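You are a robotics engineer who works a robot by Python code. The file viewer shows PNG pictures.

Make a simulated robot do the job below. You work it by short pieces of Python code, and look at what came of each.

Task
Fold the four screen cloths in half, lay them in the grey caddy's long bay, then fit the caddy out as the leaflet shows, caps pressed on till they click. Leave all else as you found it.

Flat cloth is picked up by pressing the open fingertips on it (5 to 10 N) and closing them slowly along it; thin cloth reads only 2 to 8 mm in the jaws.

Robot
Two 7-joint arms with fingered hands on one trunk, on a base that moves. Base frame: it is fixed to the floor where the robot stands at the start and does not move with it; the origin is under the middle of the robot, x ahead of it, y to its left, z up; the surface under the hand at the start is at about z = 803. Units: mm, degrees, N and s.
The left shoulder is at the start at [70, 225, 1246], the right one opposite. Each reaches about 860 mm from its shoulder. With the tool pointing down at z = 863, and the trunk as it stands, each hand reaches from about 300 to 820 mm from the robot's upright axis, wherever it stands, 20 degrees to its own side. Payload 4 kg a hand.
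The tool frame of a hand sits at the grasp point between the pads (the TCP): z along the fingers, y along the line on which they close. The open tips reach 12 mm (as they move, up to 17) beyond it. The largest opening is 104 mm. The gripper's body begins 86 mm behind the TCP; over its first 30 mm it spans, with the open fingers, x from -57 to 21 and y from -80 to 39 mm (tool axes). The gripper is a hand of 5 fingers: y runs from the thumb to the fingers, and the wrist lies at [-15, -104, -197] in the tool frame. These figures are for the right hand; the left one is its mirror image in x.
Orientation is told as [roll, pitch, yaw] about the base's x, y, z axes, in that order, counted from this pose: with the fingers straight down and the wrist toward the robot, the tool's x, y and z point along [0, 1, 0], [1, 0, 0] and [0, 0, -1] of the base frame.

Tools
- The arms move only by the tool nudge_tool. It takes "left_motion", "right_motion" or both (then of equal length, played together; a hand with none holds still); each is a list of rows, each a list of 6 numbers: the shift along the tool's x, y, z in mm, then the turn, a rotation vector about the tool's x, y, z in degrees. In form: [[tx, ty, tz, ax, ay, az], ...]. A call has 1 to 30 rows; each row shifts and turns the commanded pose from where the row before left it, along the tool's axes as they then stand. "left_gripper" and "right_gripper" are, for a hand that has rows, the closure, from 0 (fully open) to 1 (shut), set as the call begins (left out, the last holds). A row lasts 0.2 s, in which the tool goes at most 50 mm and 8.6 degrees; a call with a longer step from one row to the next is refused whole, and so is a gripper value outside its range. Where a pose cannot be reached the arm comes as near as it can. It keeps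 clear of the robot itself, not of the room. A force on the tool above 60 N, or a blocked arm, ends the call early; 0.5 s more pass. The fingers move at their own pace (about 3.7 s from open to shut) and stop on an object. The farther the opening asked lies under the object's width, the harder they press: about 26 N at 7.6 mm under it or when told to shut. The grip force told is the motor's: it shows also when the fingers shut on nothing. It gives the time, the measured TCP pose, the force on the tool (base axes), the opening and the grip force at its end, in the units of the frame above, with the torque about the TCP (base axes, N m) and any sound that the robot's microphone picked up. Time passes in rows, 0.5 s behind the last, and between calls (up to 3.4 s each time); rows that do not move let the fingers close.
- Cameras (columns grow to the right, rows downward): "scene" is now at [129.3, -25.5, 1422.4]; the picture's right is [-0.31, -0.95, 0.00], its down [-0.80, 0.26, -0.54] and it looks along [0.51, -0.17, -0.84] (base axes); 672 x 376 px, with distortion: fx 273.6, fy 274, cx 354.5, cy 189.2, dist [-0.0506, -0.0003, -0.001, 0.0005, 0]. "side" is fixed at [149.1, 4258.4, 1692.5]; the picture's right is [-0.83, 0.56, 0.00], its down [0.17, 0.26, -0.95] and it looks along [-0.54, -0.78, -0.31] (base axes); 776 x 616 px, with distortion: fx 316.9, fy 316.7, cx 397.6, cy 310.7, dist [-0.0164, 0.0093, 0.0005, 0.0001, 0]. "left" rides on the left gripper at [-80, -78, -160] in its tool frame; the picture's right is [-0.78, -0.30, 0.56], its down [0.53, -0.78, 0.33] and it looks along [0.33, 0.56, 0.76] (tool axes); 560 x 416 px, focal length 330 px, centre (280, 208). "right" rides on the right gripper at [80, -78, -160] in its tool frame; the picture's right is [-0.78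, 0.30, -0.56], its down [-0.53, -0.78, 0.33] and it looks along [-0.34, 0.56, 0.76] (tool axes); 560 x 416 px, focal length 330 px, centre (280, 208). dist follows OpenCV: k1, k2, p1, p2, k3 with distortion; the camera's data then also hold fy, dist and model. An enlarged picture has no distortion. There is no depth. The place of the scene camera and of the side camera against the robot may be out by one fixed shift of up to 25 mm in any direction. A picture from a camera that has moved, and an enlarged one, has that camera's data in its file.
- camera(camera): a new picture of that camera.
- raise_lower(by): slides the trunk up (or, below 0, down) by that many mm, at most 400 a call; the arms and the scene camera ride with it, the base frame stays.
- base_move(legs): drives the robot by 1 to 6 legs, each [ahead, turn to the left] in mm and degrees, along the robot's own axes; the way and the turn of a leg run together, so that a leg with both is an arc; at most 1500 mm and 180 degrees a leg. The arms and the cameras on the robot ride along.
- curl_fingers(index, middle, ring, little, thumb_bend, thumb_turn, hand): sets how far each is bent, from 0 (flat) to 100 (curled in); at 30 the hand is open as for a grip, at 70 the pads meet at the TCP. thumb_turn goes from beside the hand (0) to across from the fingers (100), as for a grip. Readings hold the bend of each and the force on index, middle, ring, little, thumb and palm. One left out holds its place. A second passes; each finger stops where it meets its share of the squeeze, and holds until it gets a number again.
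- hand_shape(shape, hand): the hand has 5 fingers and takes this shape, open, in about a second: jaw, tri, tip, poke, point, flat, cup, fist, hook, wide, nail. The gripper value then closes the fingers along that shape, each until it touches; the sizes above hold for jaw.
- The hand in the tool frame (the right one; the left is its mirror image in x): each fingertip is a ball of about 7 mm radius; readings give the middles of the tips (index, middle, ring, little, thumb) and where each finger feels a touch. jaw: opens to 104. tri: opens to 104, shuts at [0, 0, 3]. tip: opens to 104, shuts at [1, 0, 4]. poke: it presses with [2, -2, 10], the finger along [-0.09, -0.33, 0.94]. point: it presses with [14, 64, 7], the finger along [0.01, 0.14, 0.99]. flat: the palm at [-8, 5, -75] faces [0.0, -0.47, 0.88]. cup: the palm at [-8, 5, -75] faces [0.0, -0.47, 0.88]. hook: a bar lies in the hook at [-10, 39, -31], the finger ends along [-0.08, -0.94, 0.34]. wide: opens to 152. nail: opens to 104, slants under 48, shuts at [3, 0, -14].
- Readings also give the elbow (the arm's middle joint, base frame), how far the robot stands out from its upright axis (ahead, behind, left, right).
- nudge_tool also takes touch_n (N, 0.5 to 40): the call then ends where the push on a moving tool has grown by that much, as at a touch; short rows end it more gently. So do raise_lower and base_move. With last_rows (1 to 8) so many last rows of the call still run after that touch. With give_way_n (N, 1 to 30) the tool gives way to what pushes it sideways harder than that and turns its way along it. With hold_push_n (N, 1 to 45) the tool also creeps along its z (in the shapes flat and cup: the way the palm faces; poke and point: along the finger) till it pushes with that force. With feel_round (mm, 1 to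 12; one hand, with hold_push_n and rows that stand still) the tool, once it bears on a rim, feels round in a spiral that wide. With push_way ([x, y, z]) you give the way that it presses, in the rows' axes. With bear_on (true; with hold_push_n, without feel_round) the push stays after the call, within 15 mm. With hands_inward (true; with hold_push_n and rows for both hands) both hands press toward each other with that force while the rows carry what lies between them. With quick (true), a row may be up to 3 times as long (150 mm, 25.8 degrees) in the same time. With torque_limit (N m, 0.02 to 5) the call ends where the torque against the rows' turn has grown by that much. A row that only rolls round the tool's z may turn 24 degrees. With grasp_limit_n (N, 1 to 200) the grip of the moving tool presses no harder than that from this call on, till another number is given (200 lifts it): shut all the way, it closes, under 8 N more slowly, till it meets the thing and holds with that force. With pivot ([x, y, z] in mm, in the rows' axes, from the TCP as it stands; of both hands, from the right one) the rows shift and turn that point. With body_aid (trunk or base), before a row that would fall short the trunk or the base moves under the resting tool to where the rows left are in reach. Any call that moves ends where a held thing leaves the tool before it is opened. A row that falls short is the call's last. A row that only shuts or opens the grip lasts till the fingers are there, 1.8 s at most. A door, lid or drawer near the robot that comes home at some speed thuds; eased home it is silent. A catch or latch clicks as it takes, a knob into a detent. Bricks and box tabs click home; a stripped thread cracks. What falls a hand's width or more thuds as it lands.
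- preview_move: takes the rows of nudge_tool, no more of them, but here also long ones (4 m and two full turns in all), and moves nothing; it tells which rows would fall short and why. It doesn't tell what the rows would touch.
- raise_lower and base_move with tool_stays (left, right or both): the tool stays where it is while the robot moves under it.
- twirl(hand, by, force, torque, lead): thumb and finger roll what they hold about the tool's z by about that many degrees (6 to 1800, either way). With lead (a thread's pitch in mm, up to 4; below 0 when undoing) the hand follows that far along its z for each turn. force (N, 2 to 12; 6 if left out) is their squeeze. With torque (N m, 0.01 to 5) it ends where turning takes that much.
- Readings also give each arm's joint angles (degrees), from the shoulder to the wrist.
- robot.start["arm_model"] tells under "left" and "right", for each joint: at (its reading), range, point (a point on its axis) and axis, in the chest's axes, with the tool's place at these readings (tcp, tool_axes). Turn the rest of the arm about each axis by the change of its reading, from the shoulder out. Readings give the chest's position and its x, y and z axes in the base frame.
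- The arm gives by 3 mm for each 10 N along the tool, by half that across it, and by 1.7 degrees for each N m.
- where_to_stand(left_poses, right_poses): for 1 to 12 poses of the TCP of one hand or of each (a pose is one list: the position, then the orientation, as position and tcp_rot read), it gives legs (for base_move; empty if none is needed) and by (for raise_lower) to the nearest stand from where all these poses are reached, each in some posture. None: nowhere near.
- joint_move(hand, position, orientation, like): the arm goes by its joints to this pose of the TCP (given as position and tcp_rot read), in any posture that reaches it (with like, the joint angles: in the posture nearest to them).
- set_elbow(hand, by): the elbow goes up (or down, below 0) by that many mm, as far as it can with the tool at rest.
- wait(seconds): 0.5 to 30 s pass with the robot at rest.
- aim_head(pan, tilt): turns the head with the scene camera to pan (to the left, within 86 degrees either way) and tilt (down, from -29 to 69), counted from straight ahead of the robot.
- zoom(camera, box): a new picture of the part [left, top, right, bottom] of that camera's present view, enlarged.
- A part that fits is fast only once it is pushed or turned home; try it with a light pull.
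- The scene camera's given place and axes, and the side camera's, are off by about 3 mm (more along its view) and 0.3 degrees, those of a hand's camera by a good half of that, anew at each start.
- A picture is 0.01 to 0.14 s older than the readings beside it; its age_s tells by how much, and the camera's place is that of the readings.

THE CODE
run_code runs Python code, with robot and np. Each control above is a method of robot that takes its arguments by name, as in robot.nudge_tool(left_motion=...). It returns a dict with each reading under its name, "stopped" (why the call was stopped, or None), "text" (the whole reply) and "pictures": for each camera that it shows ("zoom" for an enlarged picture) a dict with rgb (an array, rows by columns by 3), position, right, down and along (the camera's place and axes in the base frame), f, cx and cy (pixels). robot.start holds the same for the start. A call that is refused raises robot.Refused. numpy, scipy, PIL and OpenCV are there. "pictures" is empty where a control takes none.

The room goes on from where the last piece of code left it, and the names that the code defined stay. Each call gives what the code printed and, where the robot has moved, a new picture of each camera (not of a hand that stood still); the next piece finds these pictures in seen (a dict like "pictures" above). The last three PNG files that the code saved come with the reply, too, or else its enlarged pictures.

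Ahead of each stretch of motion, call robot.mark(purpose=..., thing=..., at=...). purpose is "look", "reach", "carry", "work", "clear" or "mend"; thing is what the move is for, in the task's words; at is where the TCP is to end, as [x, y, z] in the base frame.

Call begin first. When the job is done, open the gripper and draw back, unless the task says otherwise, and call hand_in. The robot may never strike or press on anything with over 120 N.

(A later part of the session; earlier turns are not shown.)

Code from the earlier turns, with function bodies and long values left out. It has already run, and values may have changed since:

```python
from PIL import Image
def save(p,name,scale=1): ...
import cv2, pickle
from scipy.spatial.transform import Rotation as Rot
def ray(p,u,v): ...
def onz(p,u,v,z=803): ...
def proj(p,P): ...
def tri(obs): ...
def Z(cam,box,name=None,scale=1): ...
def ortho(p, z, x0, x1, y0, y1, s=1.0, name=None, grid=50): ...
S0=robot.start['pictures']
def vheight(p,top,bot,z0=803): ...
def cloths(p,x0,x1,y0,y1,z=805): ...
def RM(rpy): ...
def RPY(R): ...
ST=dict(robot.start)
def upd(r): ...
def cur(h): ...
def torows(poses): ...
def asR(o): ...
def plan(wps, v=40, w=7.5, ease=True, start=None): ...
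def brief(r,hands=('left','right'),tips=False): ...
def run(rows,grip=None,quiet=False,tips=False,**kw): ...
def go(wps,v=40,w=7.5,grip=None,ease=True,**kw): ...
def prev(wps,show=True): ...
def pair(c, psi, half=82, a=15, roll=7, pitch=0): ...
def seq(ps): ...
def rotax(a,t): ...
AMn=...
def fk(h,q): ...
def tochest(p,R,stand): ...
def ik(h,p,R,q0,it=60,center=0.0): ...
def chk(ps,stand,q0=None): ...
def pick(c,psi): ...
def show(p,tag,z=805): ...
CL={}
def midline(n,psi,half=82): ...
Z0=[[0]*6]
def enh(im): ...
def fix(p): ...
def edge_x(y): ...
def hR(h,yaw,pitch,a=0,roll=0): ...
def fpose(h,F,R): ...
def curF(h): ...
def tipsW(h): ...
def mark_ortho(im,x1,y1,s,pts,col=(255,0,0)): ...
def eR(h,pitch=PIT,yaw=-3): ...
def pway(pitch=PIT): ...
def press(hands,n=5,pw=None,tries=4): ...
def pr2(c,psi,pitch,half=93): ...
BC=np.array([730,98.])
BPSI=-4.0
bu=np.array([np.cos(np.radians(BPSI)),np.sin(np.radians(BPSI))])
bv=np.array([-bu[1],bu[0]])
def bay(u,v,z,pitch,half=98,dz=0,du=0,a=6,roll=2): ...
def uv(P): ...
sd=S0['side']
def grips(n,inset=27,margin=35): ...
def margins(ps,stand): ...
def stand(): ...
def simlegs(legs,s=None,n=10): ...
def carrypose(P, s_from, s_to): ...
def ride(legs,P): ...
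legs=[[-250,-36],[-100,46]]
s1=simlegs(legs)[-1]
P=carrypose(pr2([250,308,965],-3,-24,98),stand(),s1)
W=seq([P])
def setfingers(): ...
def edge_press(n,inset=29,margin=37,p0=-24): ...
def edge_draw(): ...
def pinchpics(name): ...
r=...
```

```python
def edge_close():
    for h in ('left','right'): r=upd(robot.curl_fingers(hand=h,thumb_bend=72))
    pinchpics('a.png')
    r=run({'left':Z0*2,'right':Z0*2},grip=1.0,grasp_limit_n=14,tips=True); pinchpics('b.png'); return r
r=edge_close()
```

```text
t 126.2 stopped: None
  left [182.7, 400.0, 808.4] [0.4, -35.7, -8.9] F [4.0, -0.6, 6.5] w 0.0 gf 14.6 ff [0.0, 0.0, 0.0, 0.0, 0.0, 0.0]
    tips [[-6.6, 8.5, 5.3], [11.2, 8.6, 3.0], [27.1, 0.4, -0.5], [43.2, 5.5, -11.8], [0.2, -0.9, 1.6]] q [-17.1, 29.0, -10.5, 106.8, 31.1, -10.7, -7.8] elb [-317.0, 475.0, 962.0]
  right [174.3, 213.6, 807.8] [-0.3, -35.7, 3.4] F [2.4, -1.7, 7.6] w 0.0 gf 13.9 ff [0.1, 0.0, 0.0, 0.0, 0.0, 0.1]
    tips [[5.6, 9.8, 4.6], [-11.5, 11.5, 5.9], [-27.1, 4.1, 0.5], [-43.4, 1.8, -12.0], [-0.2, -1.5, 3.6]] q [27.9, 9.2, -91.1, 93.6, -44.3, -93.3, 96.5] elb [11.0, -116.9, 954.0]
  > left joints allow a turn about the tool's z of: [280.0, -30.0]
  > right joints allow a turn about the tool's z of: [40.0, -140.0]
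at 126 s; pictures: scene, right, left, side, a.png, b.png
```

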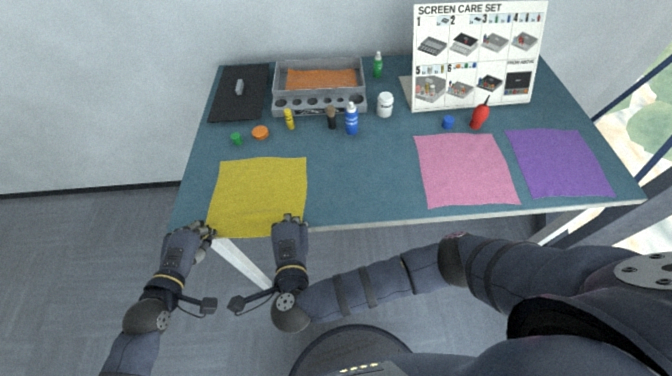

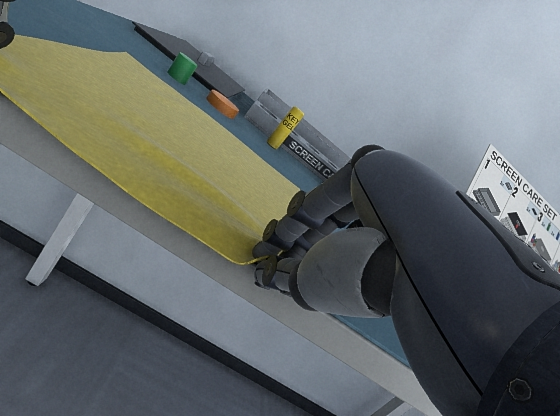

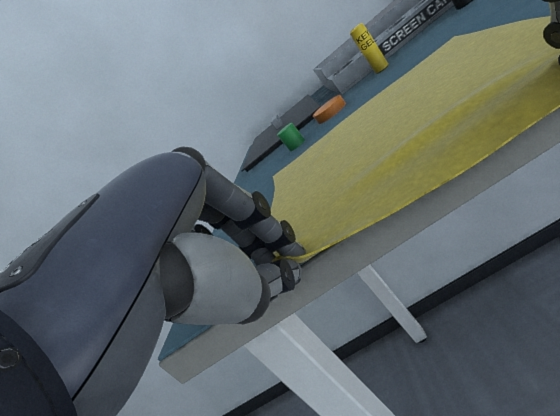

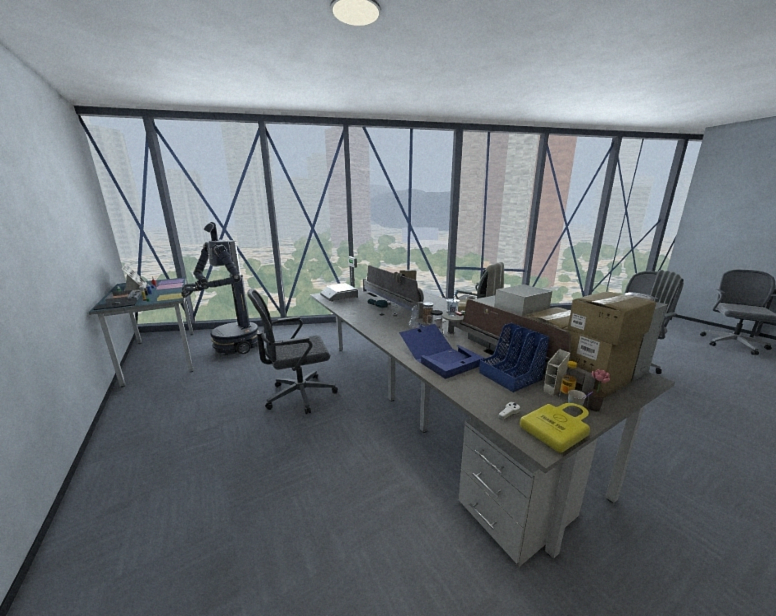

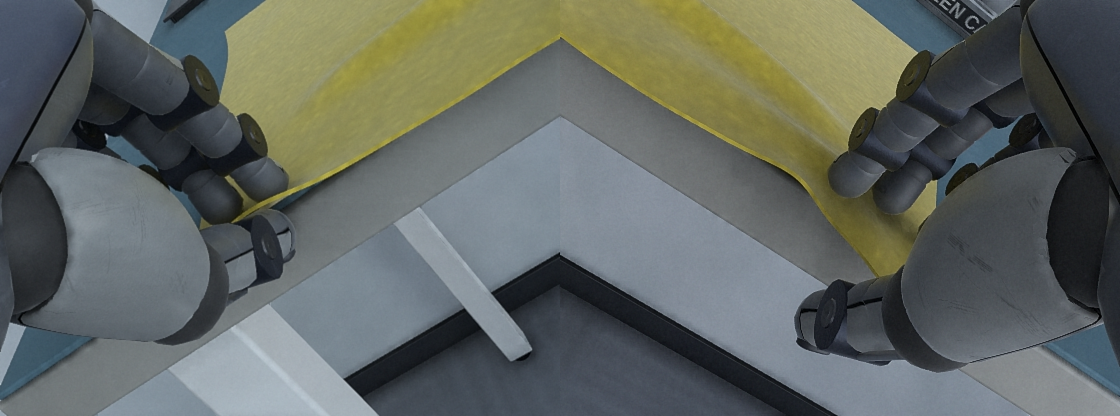

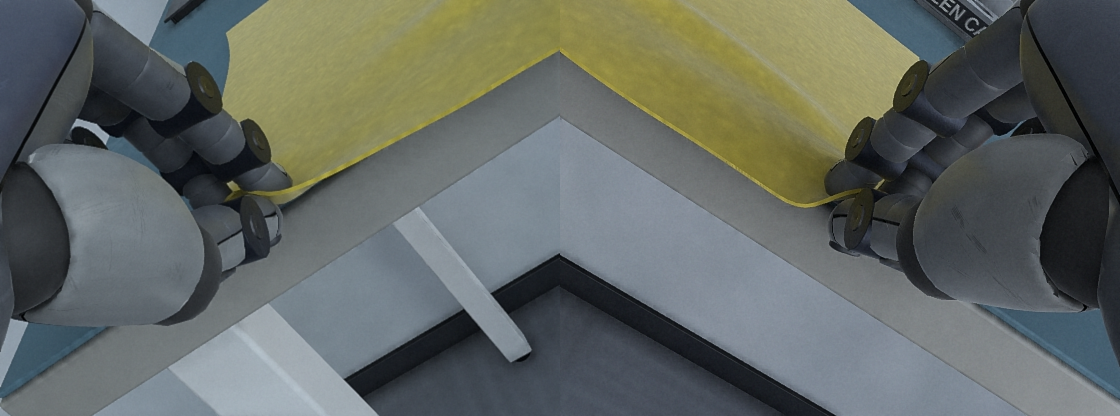

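```python
def lift(name,legs,extra=2.5):
    pl,pr=cur('left')[0],cur('right')[0]; c=(pl+pr)/2; half=np.linalg.norm((pl-pr)[:2])/2
    s1=simlegs(legs)[-1]; P=carrypose(bay(15,0,1150,-12,half+extra),stand(),s1); e=(P['left'][0]+P['right'][0])/2
    psi1=BPSI+stand()[2]-s1[2]
    W=seq([pr2([c[0]+1,c[1],828],-3,-36,half),pr2([c[0]+28,c[1],880],-3,-30,half+1),pr2([c[0]+105,c[1],965],-3,-22,half+extra),pr2([c[0]+180,c[1]+0.15*(e[1]-c[1]),1060],-3+0.2*(psi1+3),-14,half+extra),P])
    t=prev(W,False)['text']; print('reach ok' if 'every row' in t else t); print(s1,e,half)
    if 'every row' not in t: return None
    robot.mark(purpose='carry',thing=name+' screen cloth',at=[float(x) for x in e])
    global HALF; HALF=half+extra
    return go(W,v=28,tips=True)
legs=[[328,-10]]
r=lift('yellow',legs)
zs=Z('scene',[130,0,420,260],'b.png',2)
```

```text
reach ok
[ 71.9 126.3  -0. ] [ 413.5  185.9 1150. ] 93.29458719561387
t 130.5 stopped: None
  left [405.0, 279.9, 1146.2] [-0.8, -11.8, -0.4] F [-0.9, -4.0, -1.4] w 0.0 gf 13.9 ff [0.1, 0.0, 0.0, 0.0, 0.1, 0.0]
    tips [[-5.8, 8.8, 5.6], [11.2, 8.6, 3.0], [27.1, 0.8, -1.0], [43.2, 5.5, -11.8], [1.0, 1.1, 1.2]] q [65.5, 11.9, -36.8, 86.8, 26.5, -88.9, 28.9] elb [64.0, 440.0, 1124.1]
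  right [424.8, 91.9, 1144.1] [0.8, -11.5, 12.2] F [-0.6, 2.4, -0.5] w 0.0 gf 14.2 ff [0.1, 0.0, 0.0, 0.0, 0.1, 0.0]
    tips [[6.8, 9.3, 4.7], [-10.9, 6.7, 4.4], [-26.9, 2.1, -0.5], [-43.5, 1.9, -12.3], [-0.4, -1.9, 3.0]] q [65.5, 21.0, -39.7, 93.4, 28.6, -92.0, 37.2] elb [159.0, -166.0, 1129.0]
  > left joints allow a turn about the tool's z of: [100.0, -60.0]
  > right joints allow a turn about the tool's z of: [120.0, -120.0]
at 131 s; pictures: scene, right, left, side, b.png
```

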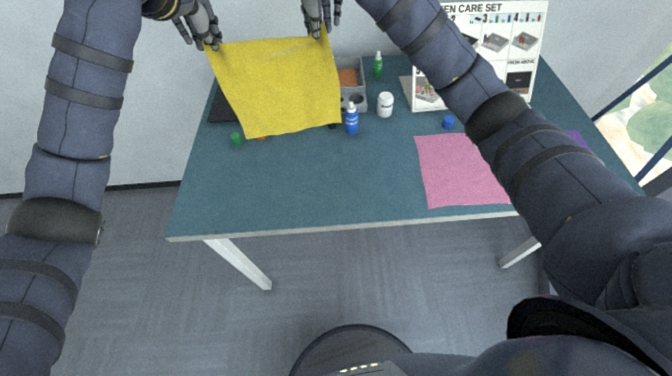

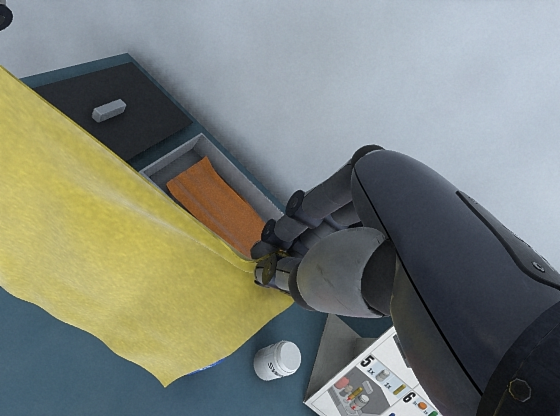

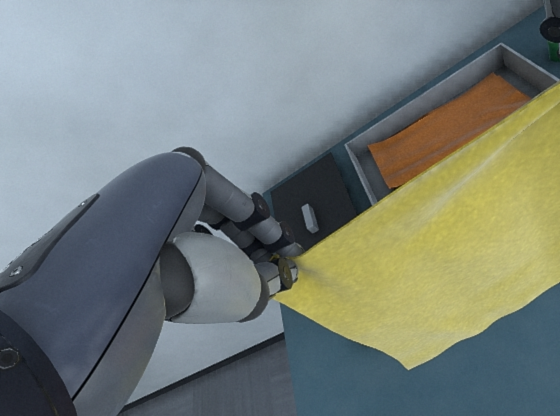

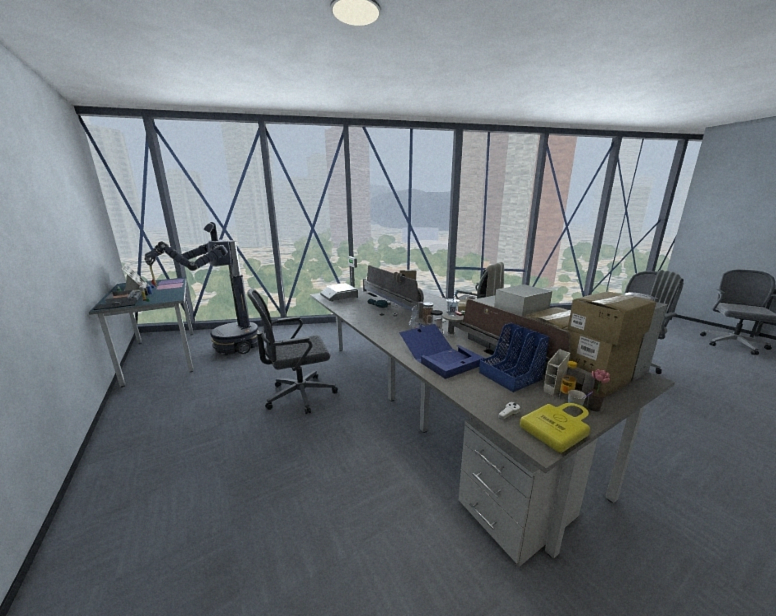

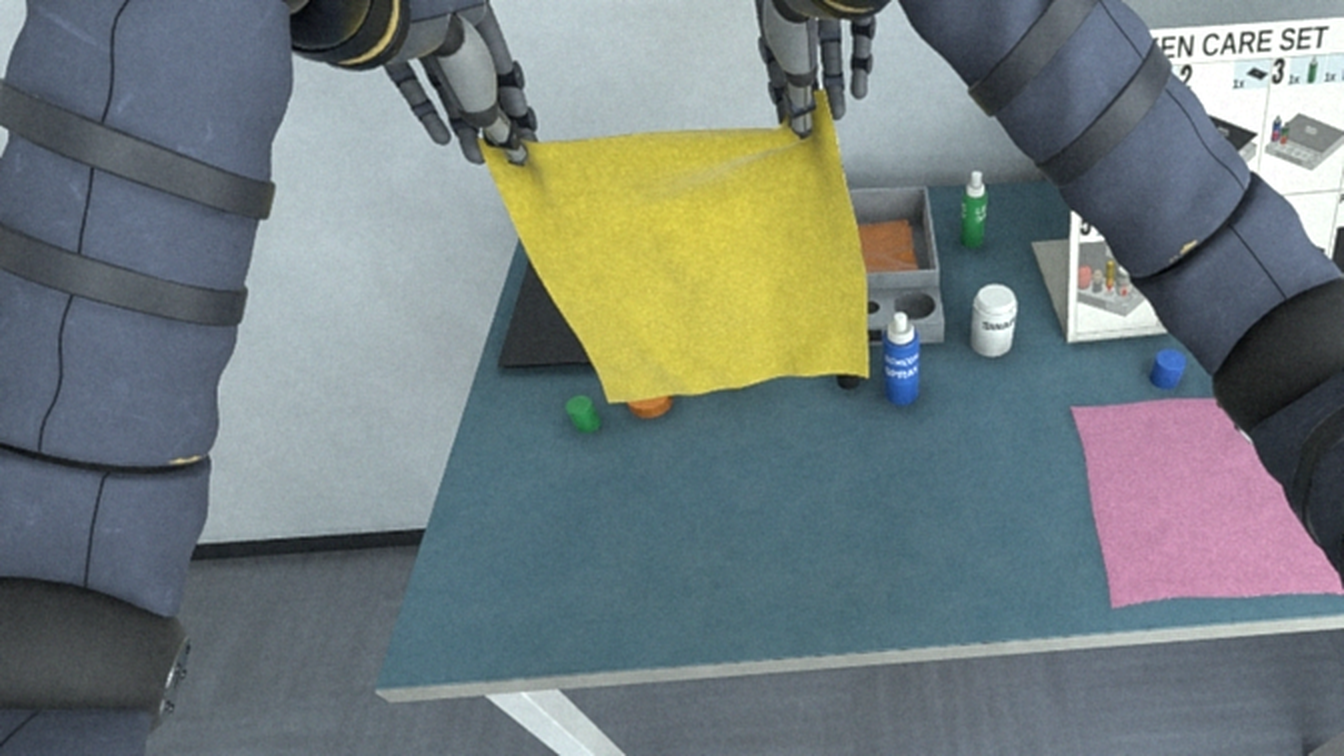

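```python
def hang(zs,sl,sr,pl,pr):
    BL,e1=tri([(seen['left'],*pl),(fix(zs),sl[0]/2,sl[1]/2)]); BR,e2=tri([(seen['right'],*pr),(fix(zs),sr[0]/2,sr[1]/2)])
    a,b=cur('left')[0],cur('right')[0]; v=(a-b)[:2]/np.linalg.norm((a-b)[:2]); u=np.array([v[1],-v[0]]); c=(a+b)/2; d=((BL+BR)/2-c)[:2]
    print('BL',BL,e1,'BR',BR,e2,'hang L,R',a[2]-BL[2],b[2]-BR[2],'offset u,v',d@u,d@v)
hang(zs,(609,402),(868,377),(409,369),(165,387))
print('orange fold left end',tri([(seen['left'],389,187),(seen['right'],167,182)]),'far-left corner',tri([(seen['left'],367,146),(seen['right'],207,155)]))
robot.mark(purpose='carry',thing='yellow screen cloth',at=[745,97,1150])
r=upd(robot.base_move(legs=legs)); brief(r); print(stand())
zs=Z('scene',[170,80,360,240],'a.png',2)
```

```text
BL [391.  291.5 930.2] [0.9, 0.9] BR [410.4  54.3 912.3] [3.5, 3.5] hang L,R 216.03901940686694 231.75878169200894 offset u,v -15.48318199511488 -11.439397853628954
orange fold left end (array([678.9, 216.6, 840.3]), [0.1, 0.1]) far-left corner (array([823.3, 209.9, 816.2]), [0.2, 0.2])
t 134.0 stopped: None
  left [750.3, 188.6, 1144.5] [-0.9, -11.7, -10.7] F [0.2, -0.5, -1.2] w 0.0 gf 13.8 ff [0.0, 0.1, 0.0, 0.0, 0.0, 0.0]
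  right [736.8, -0.7, 1143.0] [0.7, -11.4, 1.9] F [1.0, 2.2, -1.5] w 0.0 gf 14.0 ff [0.0, 0.0, 0.0, 0.1, 0.0, 0.1]
[ 70.5 126.1  -0.3]
at 134 s; pictures: scene, right, left, side, a.png
```

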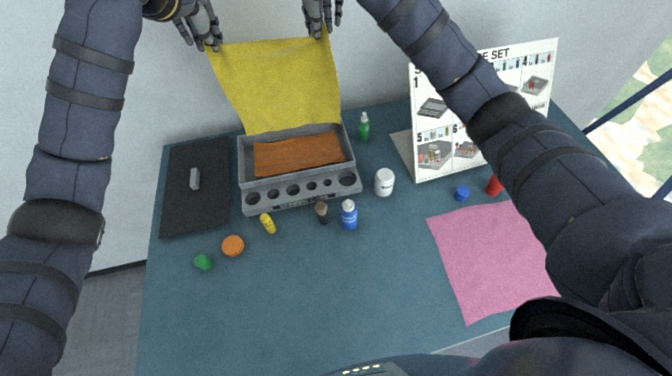

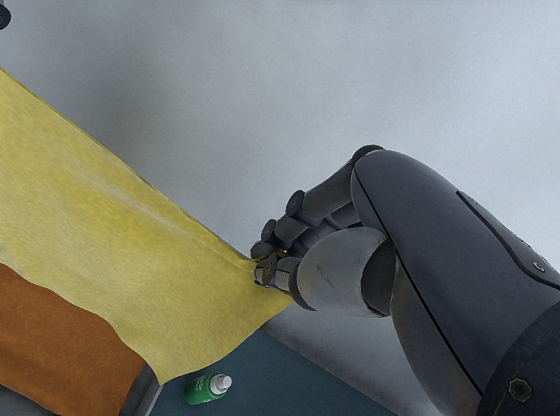

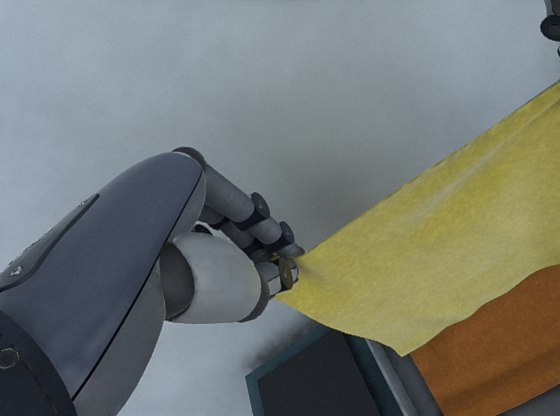

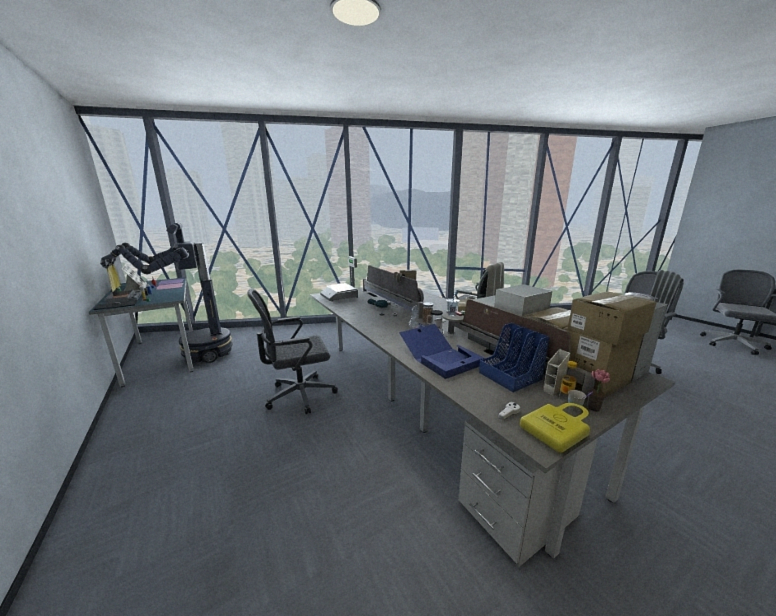

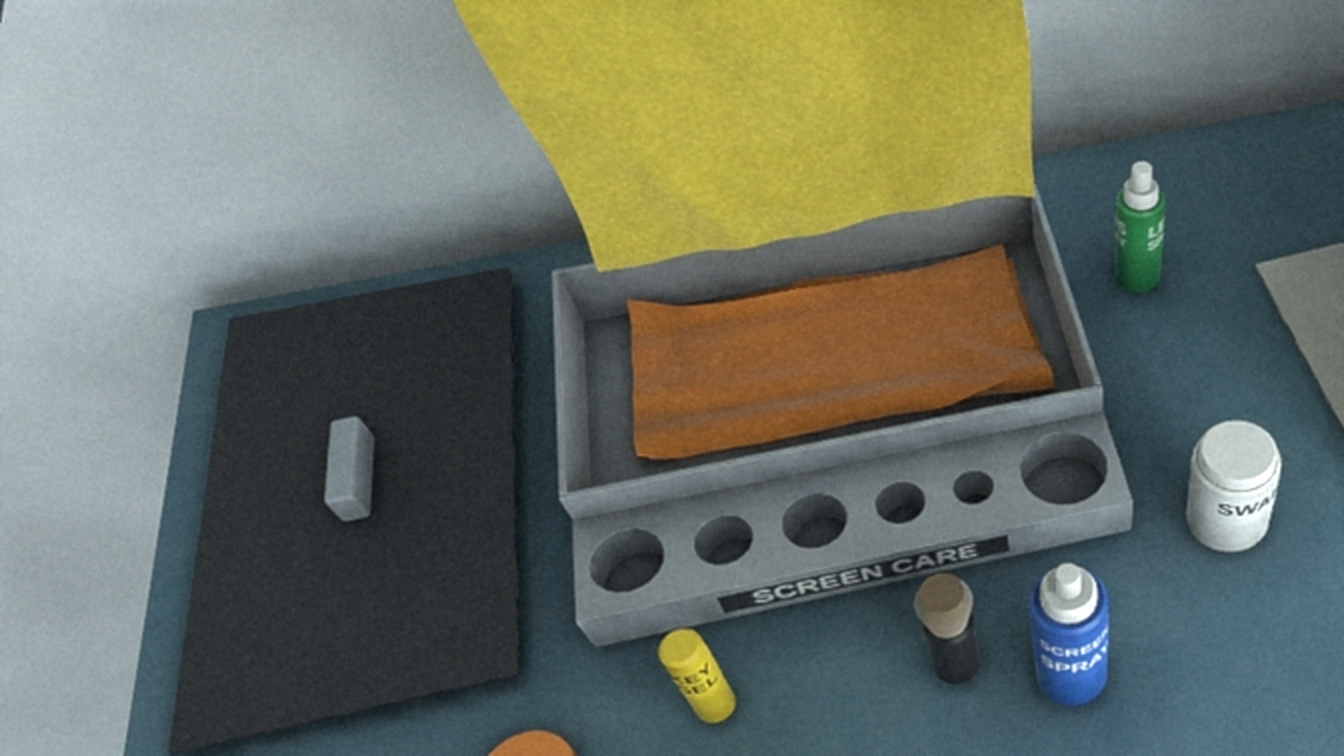

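```python
def snap():
    global seen2
    seen2={k:robot.camera(camera=k)['pictures'][k] for k in('left','right')}
    return seen2
HUE=dict(yellow=(22,36,90),orange=(6,19,110),pink=(150,175,45),purple=(122,145,70))
def cmask(p,n):
    hsv=cv2.cvtColor(cv2.GaussianBlur(p['rgb'].astype(np.uint8),(3,3),0),cv2.COLOR_RGB2HSV); a,b,s=HUE[n]
    m=((hsv[...,0]>=a)&(hsv[...,0]<=b)&(hsv[...,1]>s*0.75)&(hsv[...,2]>50)).astype(np.uint8)
    cs,_=cv2.findContours(m,cv2.RETR_EXTERNAL,cv2.CHAIN_APPROX_NONE); return max(cs,key=cv2.contourArea)[:,0,:].astype(float)
def hang2(n,box=[150,0,420,220]):
    s=snap(); zs=Z('scene',box)
    cl,cr,cs=cmask(s['left'],n),cmask(s['right'],n),cmask(zs,n)
    pl=cl[np.argmax(cl@[-0.1,1])]; pr=cr[np.argmax(cr@[0.1,1])]; sl=cs[np.argmax(cs@[-0.45,1])]; sr=cs[np.argmax(cs@[0.9,1])]
    BL,e1=tri([(s['left'],*pl),(fix(zs),*sl)]); BR,e2=tri([(s['right'],*pr),(fix(zs),*sr)])
    a,b=cur('left')[0],cur('right')[0]; v=(a-b)[:2]/np.linalg.norm((a-b)[:2]); u=np.array([v[1],-v[0]]); c=(a+b)/2; d=((BL+BR)/2-c)[:2]
    print('BL',BL,e1,'BR',BR,e2,'hang L,R %.0f %.0f'%(a[2]-BL[2],b[2]-BR[2]),'offset u,v %.0f %.0f'%(d@u,d@v),'width %.0f'%np.linalg.norm(BL-BR))
    ims=[]
    for p,q in((s['left'],[pl]),(zs,[sl,sr]),(s['right'],[pr])):
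        im=np.ascontiguousarray(p['rgb'].astype(np.uint8)); [cv2.circle(im,(int(x),int(y)),5,(255,0,0),1) for x,y in q]; ims.append(cv2.resize(im,(int(im.shape[1]*416/im.shape[0]),416)))
    Image.fromarray(np.hstack(ims)).save('h.png')
hang2('yellow')
```

```text
BL [744.3 204.2 917.2] [0.5, 0.5] BR [713.8 -34.8 915.7] [1.5, 1.5] hang L,R 227 227 offset u,v -14 -10 width 241
at 139 s; pictures: h.png
```

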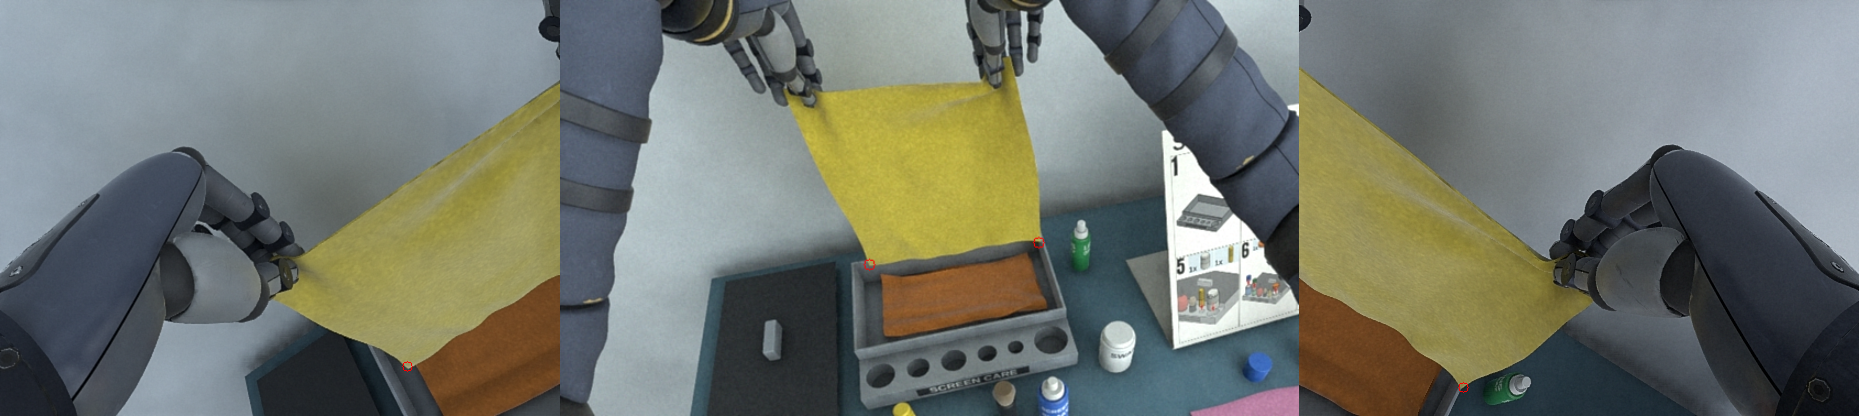

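```python
def lay(name,u0,zs_,hangL,hangR,v0,v1,half):
    dz=hangL-hangR; zt=zs_+hangR+3
    B=lambda u,v,z,p,k=1,du=0: bay(u,v,z,p,half,dz=dz*k,du=du)
    robot.mark(purpose='work',thing=name+' screen cloth',at=[float(x) for x in (*(BC+(u0-40)*bu),858)])
    W1=seq([B(u0-14,v0,zt+65,-12),B(u0-1,v0,zt+24,-12),B(u0,v0,zt,-12)])
    ex=hangR-225
    W2=seq([B(u0-21,v0,zt-15,-10),B(u0-73,(v0+v1)/2,zt-66,-8),B(u0-128,v1,zt-121,-6),B(u0-105,v1,zt-147,-3,0.8),B(u0-72+ex/2,v1,max(zt-168,866),2,0.4,dz*0.4),B(u0-42+ex,v1,858,6,0,dz*0.8)])
    t=prev({h:W1[h]+W2[h] for h in W1},False)['text']; print('reach ok' if 'every row' in t else t)
    if 'every row' not in t: return
    a=plan(W1,v=22); b=plan(W2,v=15,start={h:W1[h][-1] for h in W1})
    return run({h:a[h]+b[h] for h in a})
r=lay('yellow',61,813,227,227,8,-1,94.5)
zs=Z('scene',[200,90,390,230],'a.png',2)
```

```text
reach ok
t 145.7 stopped: None
  left [756.1, 189.9, 859.1] [-2.7, 5.8, -10.1] F [0.7, -1.1, 0.8] w 0.0 gf 13.7 ff [0.0, 0.1, 0.0, 0.0, 0.0, 0.1]
  right [743.9, 2.0, 859.4] [2.9, 5.6, 2.2] F [0.5, 0.4, 0.8] w 0.0 gf 14.0 ff [0.1, 0.0, 0.1, 0.0, 0.0, 0.0]
  > left joints allow a turn about the tool's z of: [50.0, -60.0]
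  > right joints allow a turn about the tool's z of: [70.0, -70.0]
at 146 s; pictures: scene, right, left, side, a.png
```

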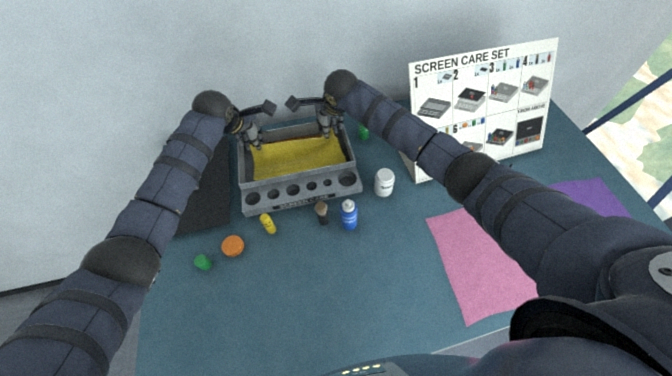

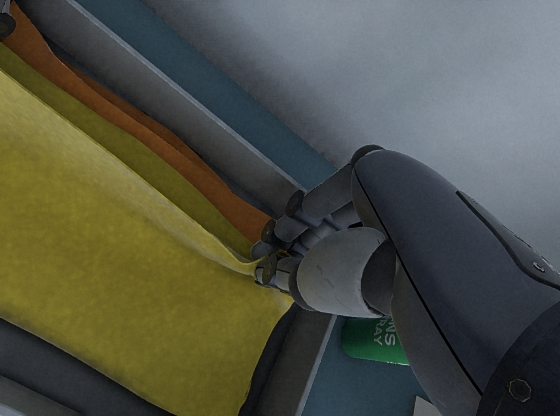

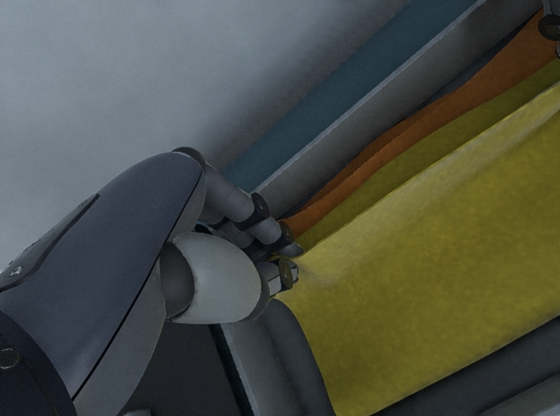

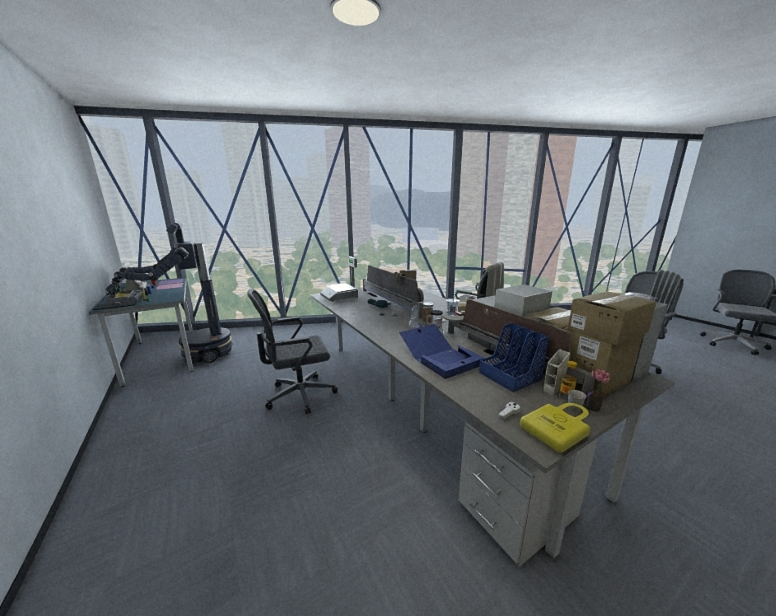

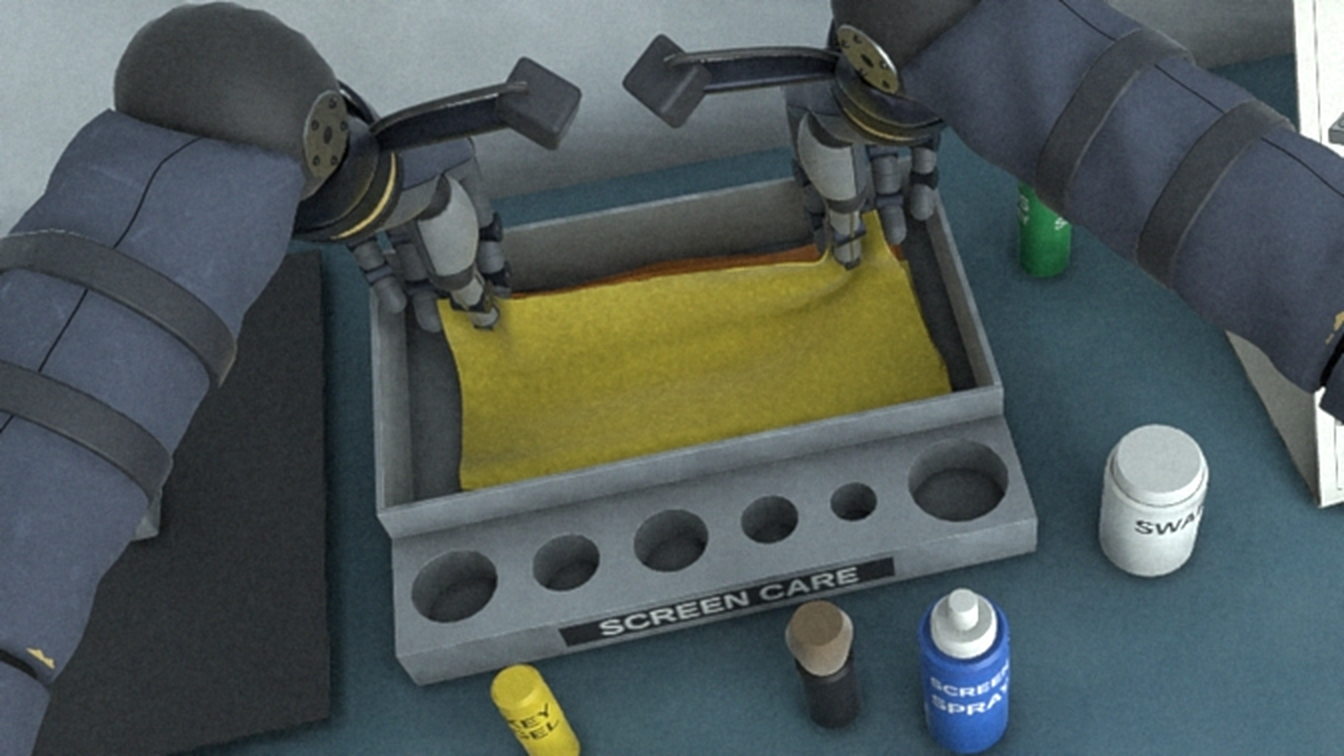

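```python
def bayview(p,z,s=2.5):
    us=np.arange(100,-100,-1/s); vs=np.arange(165,-165,-1/s); U,V=np.meshgrid(us,vs,indexing='ij')
    P=np.stack([BC[0]+U*bu[0]+V*bv[0],BC[1]+U*bu[1]+V*bv[1],np.full(U.shape,z)],-1).reshape(-1,3)
    q=proj(p,P).astype(np.float32); im=np.ascontiguousarray(cv2.remap(p['rgb'].astype(np.uint8),q[:,0].reshape(U.shape),q[:,1].reshape(U.shape),cv2.INTER_CUBIC)); im=np.clip(im*1.4,0,255).astype(np.uint8); ov=im.copy()
    for u in range(-80,100,20): cv2.line(ov,(0,int((100-u)*s)),(im.shape[1],int((100-u)*s)),(255,255,255),1); cv2.putText(im,str(u),(2,int((100-u)*s)-2),0,0.4,(255,255,0),1)
    for v in range(-160,165,20): cv2.line(ov,(int((165-v)*s),0),(int((165-v)*s),im.shape[0]),(255,255,255),1); cv2.putText(im,str(v),(int((165-v)*s)+2,12),0,0.4,(255,255,0),1)
    return cv2.addWeighted(im,0.78,ov,0.22,0)
def bayviews(z,name='a.png',zs=None):
    a=np.hstack([bayview(seen['left'],z),bayview(seen['right'],z)])
    if zs is not None: b=bayview(fix(zs),z); a=np.vstack([a,np.hstack([b,np.zeros_like(b)])])
    Image.fromarray(a).save(name)
bayviews(816,zs=zs)
```

```text
at 146 s; pictures: a.png
```

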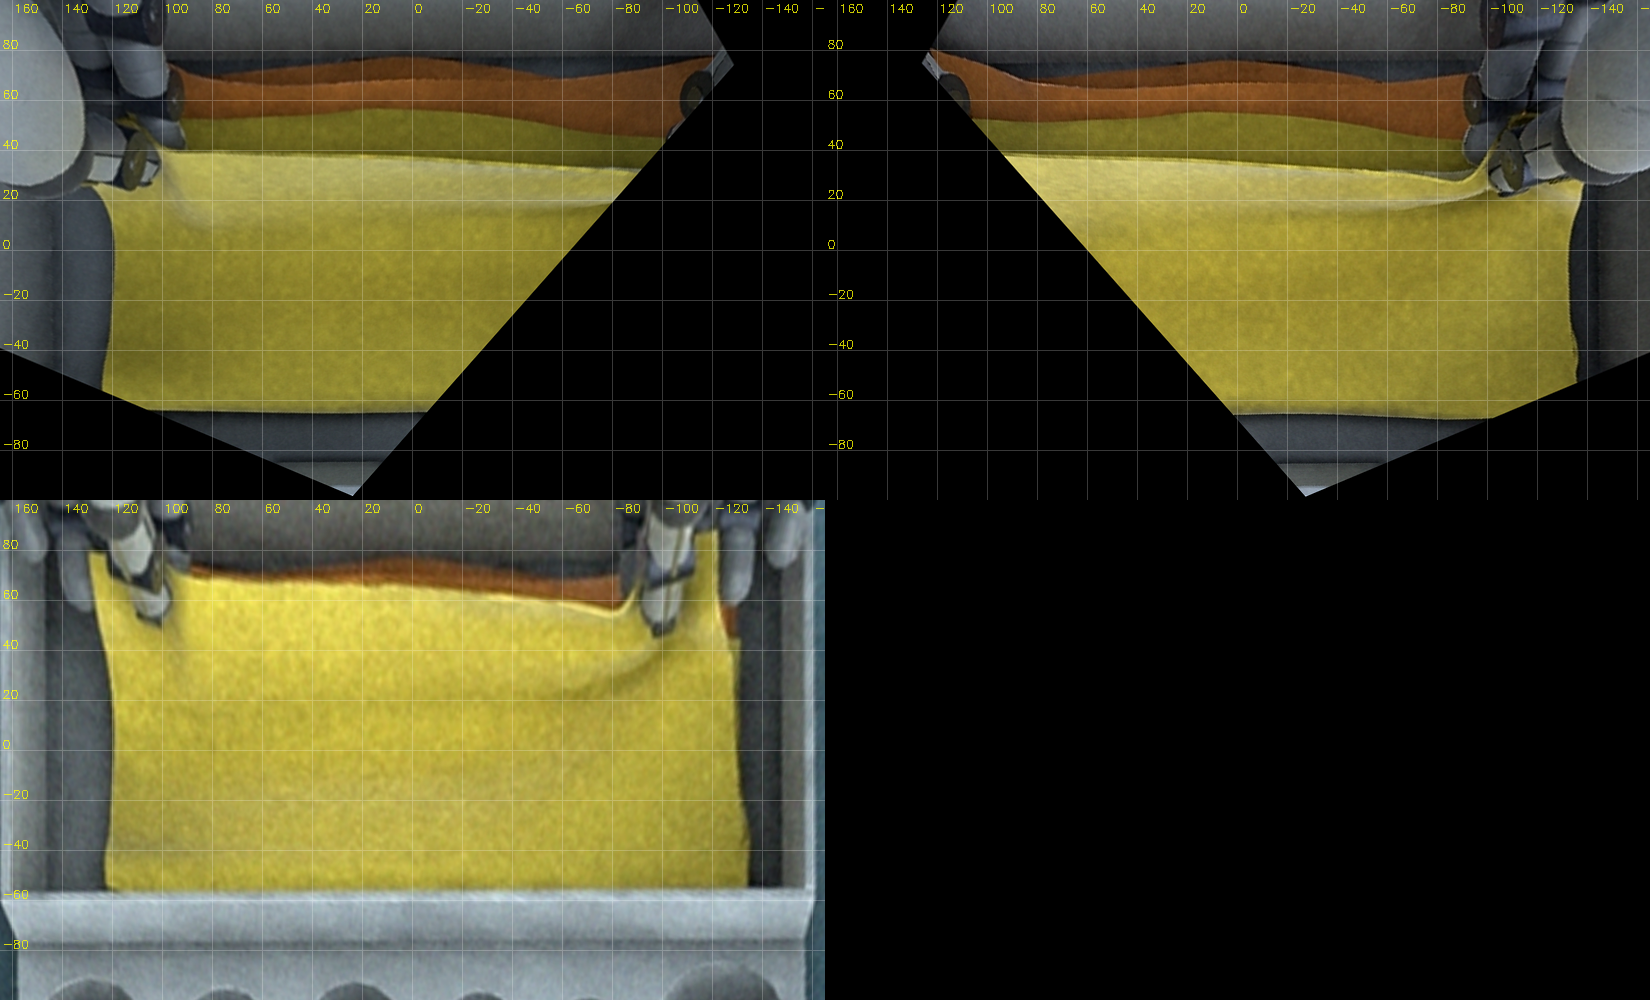

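```python
def release(name,u,v,half,z=856,du=0):
    B=lambda a,b,p,d=du: bay(a,v,b,p,half,du=d)
    robot.mark(purpose='clear',thing=name+' screen cloth',at=[float(x) for x in (*(BC+u*bu),925)])
    run(plan(seq([B(u,z,8)]),v=3,ease=False),quiet=True)
    rows=plan(seq([B(u+8,z+1,8)]),v=2,ease=False)
    r2=plan(seq([B(u+14,z+24,6),B(u+2,935,-5)]),v=14,start=B(u+8,z+1,8))
    for h in rows: rows[h]+=r2[h]
    return run(rows,grip=0.72)
r=release('yellow',24,-2,94)
zs=Z('scene',[200,90,390,230],'b.png',2)
```

```text
t 150.5 stopped: None
  left [762.7, 188.3, 935.4] [-1.4, -4.7, -10.0] F [0.1, 0.4, 0.4] w 28.8 gf 0.0 ff [0.1, 0.1, 0.1, 0.1, 0.1, 0.0]
  right [748.7, 0.3, 934.7] [1.3, -4.8, 1.6] F [-0.2, -0.3, -0.4] w 29.2 gf 0.0 ff [0.0, 0.0, 0.0, 0.1, 0.0, 0.1]
  > left joints allow a turn about the tool's z of: [80.0, -90.0]
  > right joints allow a turn about the tool's z of: [100.0, -100.0]
at 151 s; pictures: scene, right, left, side, b.png
```

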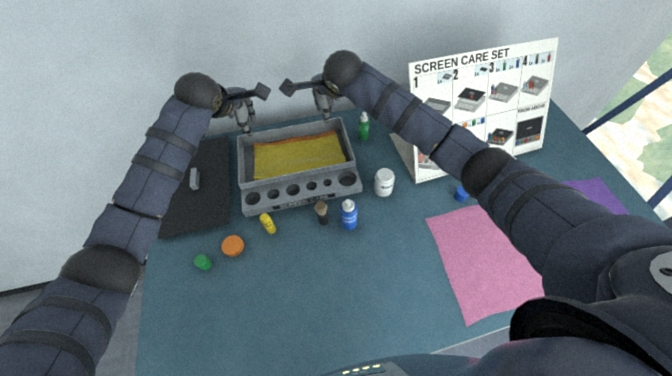

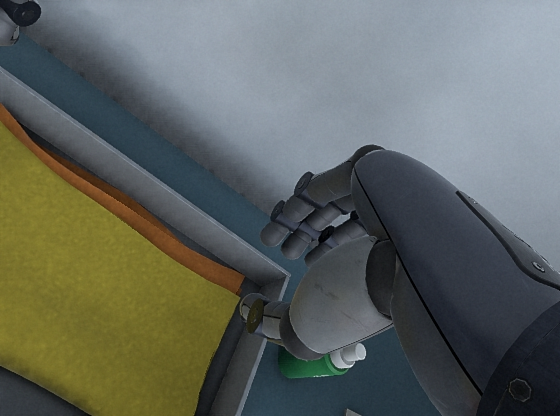

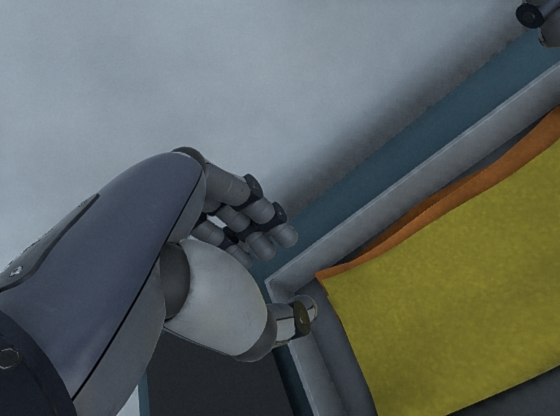

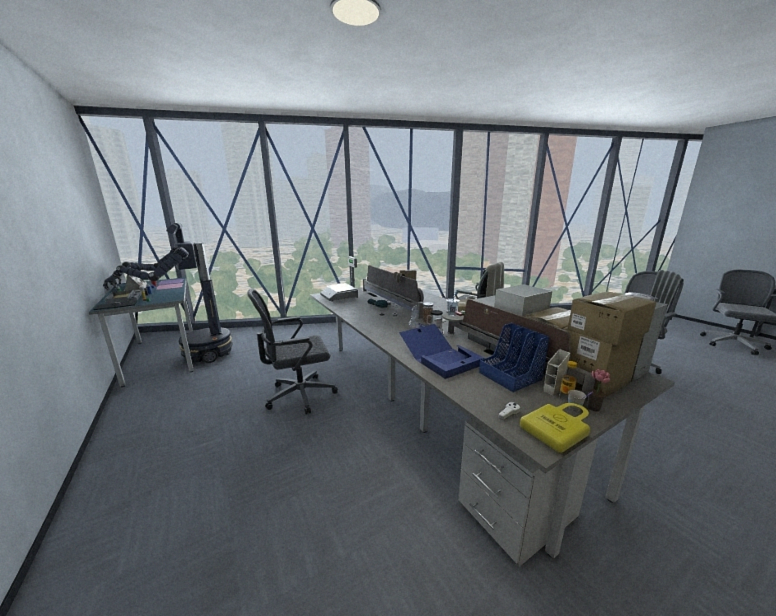

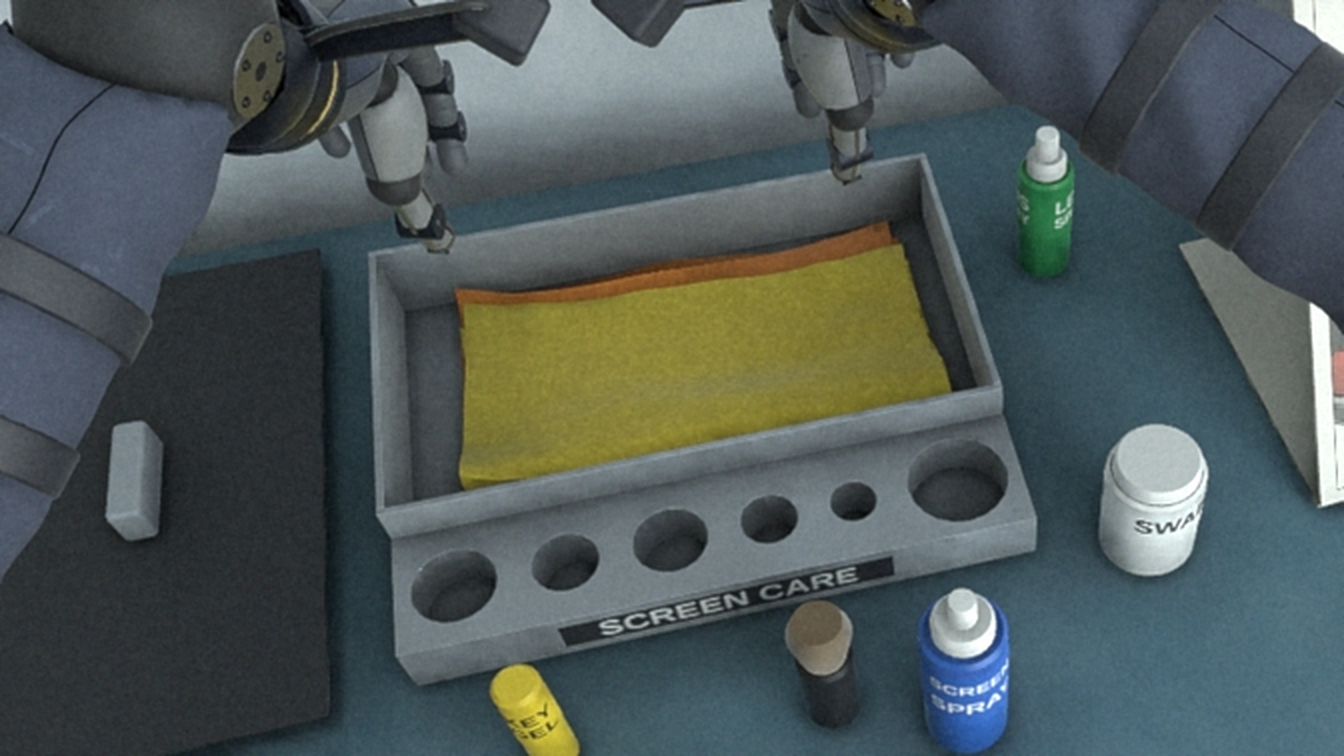

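```python
legs=[[-225,64],[-185,-74]]; s1=simlegs(legs)[-1]
P=carrypose(pr2([225,-267,965],-3,-24,97),stand(),s1); ride(legs,P)
robot.mark(purpose='reach',thing='pink screen cloth',at=[208,-267,808])
W=seq([P]); t=prev(W,False)['text']; print(t[:300])
if 'every row' in t:
    r=go(W,v=40,quiet=True)
    r=upd(robot.base_move(legs=legs)); brief(r,tips=True); print(stand())
    setfingers()
```

```text
[ -4. 113.  21.] {'l': array([475., 280., 965.]), 'r': array([567., 109., 965.])}
[-68.  73.  42.] {'l': array([317., 403., 965.]), 'r': array([465., 278., 965.])}
[-113.   13.   64.] {'l': array([126., 461., 965.]), 'r': array([309., 398., 965.])}
[-152.  -35.   39.] {'l': array([252., 272., 965.]), 'r': array([393., 138., 965.])}
[-207.  -63.   14.] {'l': array([289.,  48., 965.]), 'r': array([ 360., -132.,  965.])}
[-268.  -65.  -10.] {'l': array([ 228., -171.,  965.]), 'r': array([ 218., -365.,  965.])}
every row is in reach
left fingertips at the last pose, as now bent (base frame): [[598.0, 102.0, 970.0], [598.0, 119.0, 970.0], [596.0, 136.0, 974.0], [593.0, 151.0, 986.0], [557.0, 108.0, 953.0]]
right fingertips at the last pose, as now bent (base frame): [[620.0, -74.0, 970.0], [625.0, -90.0, 97
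t 159.0 stopped: None
  left [225.8, -178.6, 965.4] [-0.5, -24.2, -11.0] F [-0.3, -1.7, 1.6] w 28.8 gf 0.0 ff [0.0, 0.0, 0.1, 0.1, 0.1, 0.0]
    tips [[-5.9, 22.1, 3.3], [10.8, 22.0, 4.0], [28.1, 21.6, -0.4], [42.7, 23.8, -13.1], [0.1, -23.7, 3.7]] q [29.3, 9.3, -59.2, 115.9, -22.8, -91.2, 57.0] elb [20.0, 147.0, 964.0]
  right [211.2, -372.8, 964.8] [0.4, -23.8, 2.2] F [-0.3, -1.4, -0.1] w 29.2 gf 0.1 ff [0.0, 0.1, 0.1, 0.0, 0.0, 0.1]
    tips [[6.1, 21.4, 4.0], [-11.2, 22.1, 4.2], [-28.4, 22.1, 0.1], [-42.6, 23.7, -12.4], [0.7, -22.6, 2.4]] q [19.1, 54.5, -35.1, 124.9, 16.9, -51.1, 45.9] elb [-220.0, -567.0, 1061.0]
[-267.5  -59.1  -11.8]
t 161.6 stopped: None
  left [225.7, -178.4, 965.5] [-0.5, -24.2, -11.0] F [-0.2, -1.7, 1.6] w 69.5 gf 0.0 ff [0.0, 0.1, 0.0, 0.0, 0.0, 0.1]
    tips [[-5.1, 7.8, 4.2], [11.3, 9.2, 4.5], [26.9, 8.5, -1.3], [43.0, 11.2, -11.8], [6.9, -73.9, -5.6]] q [29.3, 9.2, -59.1, 115.9, -22.8, -91.2, 57.0] elb [20.0, 147.0, 964.0]
  right [211.1, -373.5, 964.8] [0.4, -23.8, 2.2] F [-0.7, -1.2, 0.1] w 61.6 gf 0.2 ff [0.1, 0.1, 0.1, 0.1, 0.0, 0.1]
    tips [[5.7, 8.9, 4.1], [-10.5, 8.5, 4.6], [-26.6, 9.4, 1.2], [-42.9, 10.8, -11.7], [-7.7, -67.1, -2.2]] q [19.0, 54.7, -35.0, 124.9, 17.0, -51.0, 45.9] elb [-220.0, -567.0, 1062.0]
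at 162 s; pictures: scene, right, left, side
```

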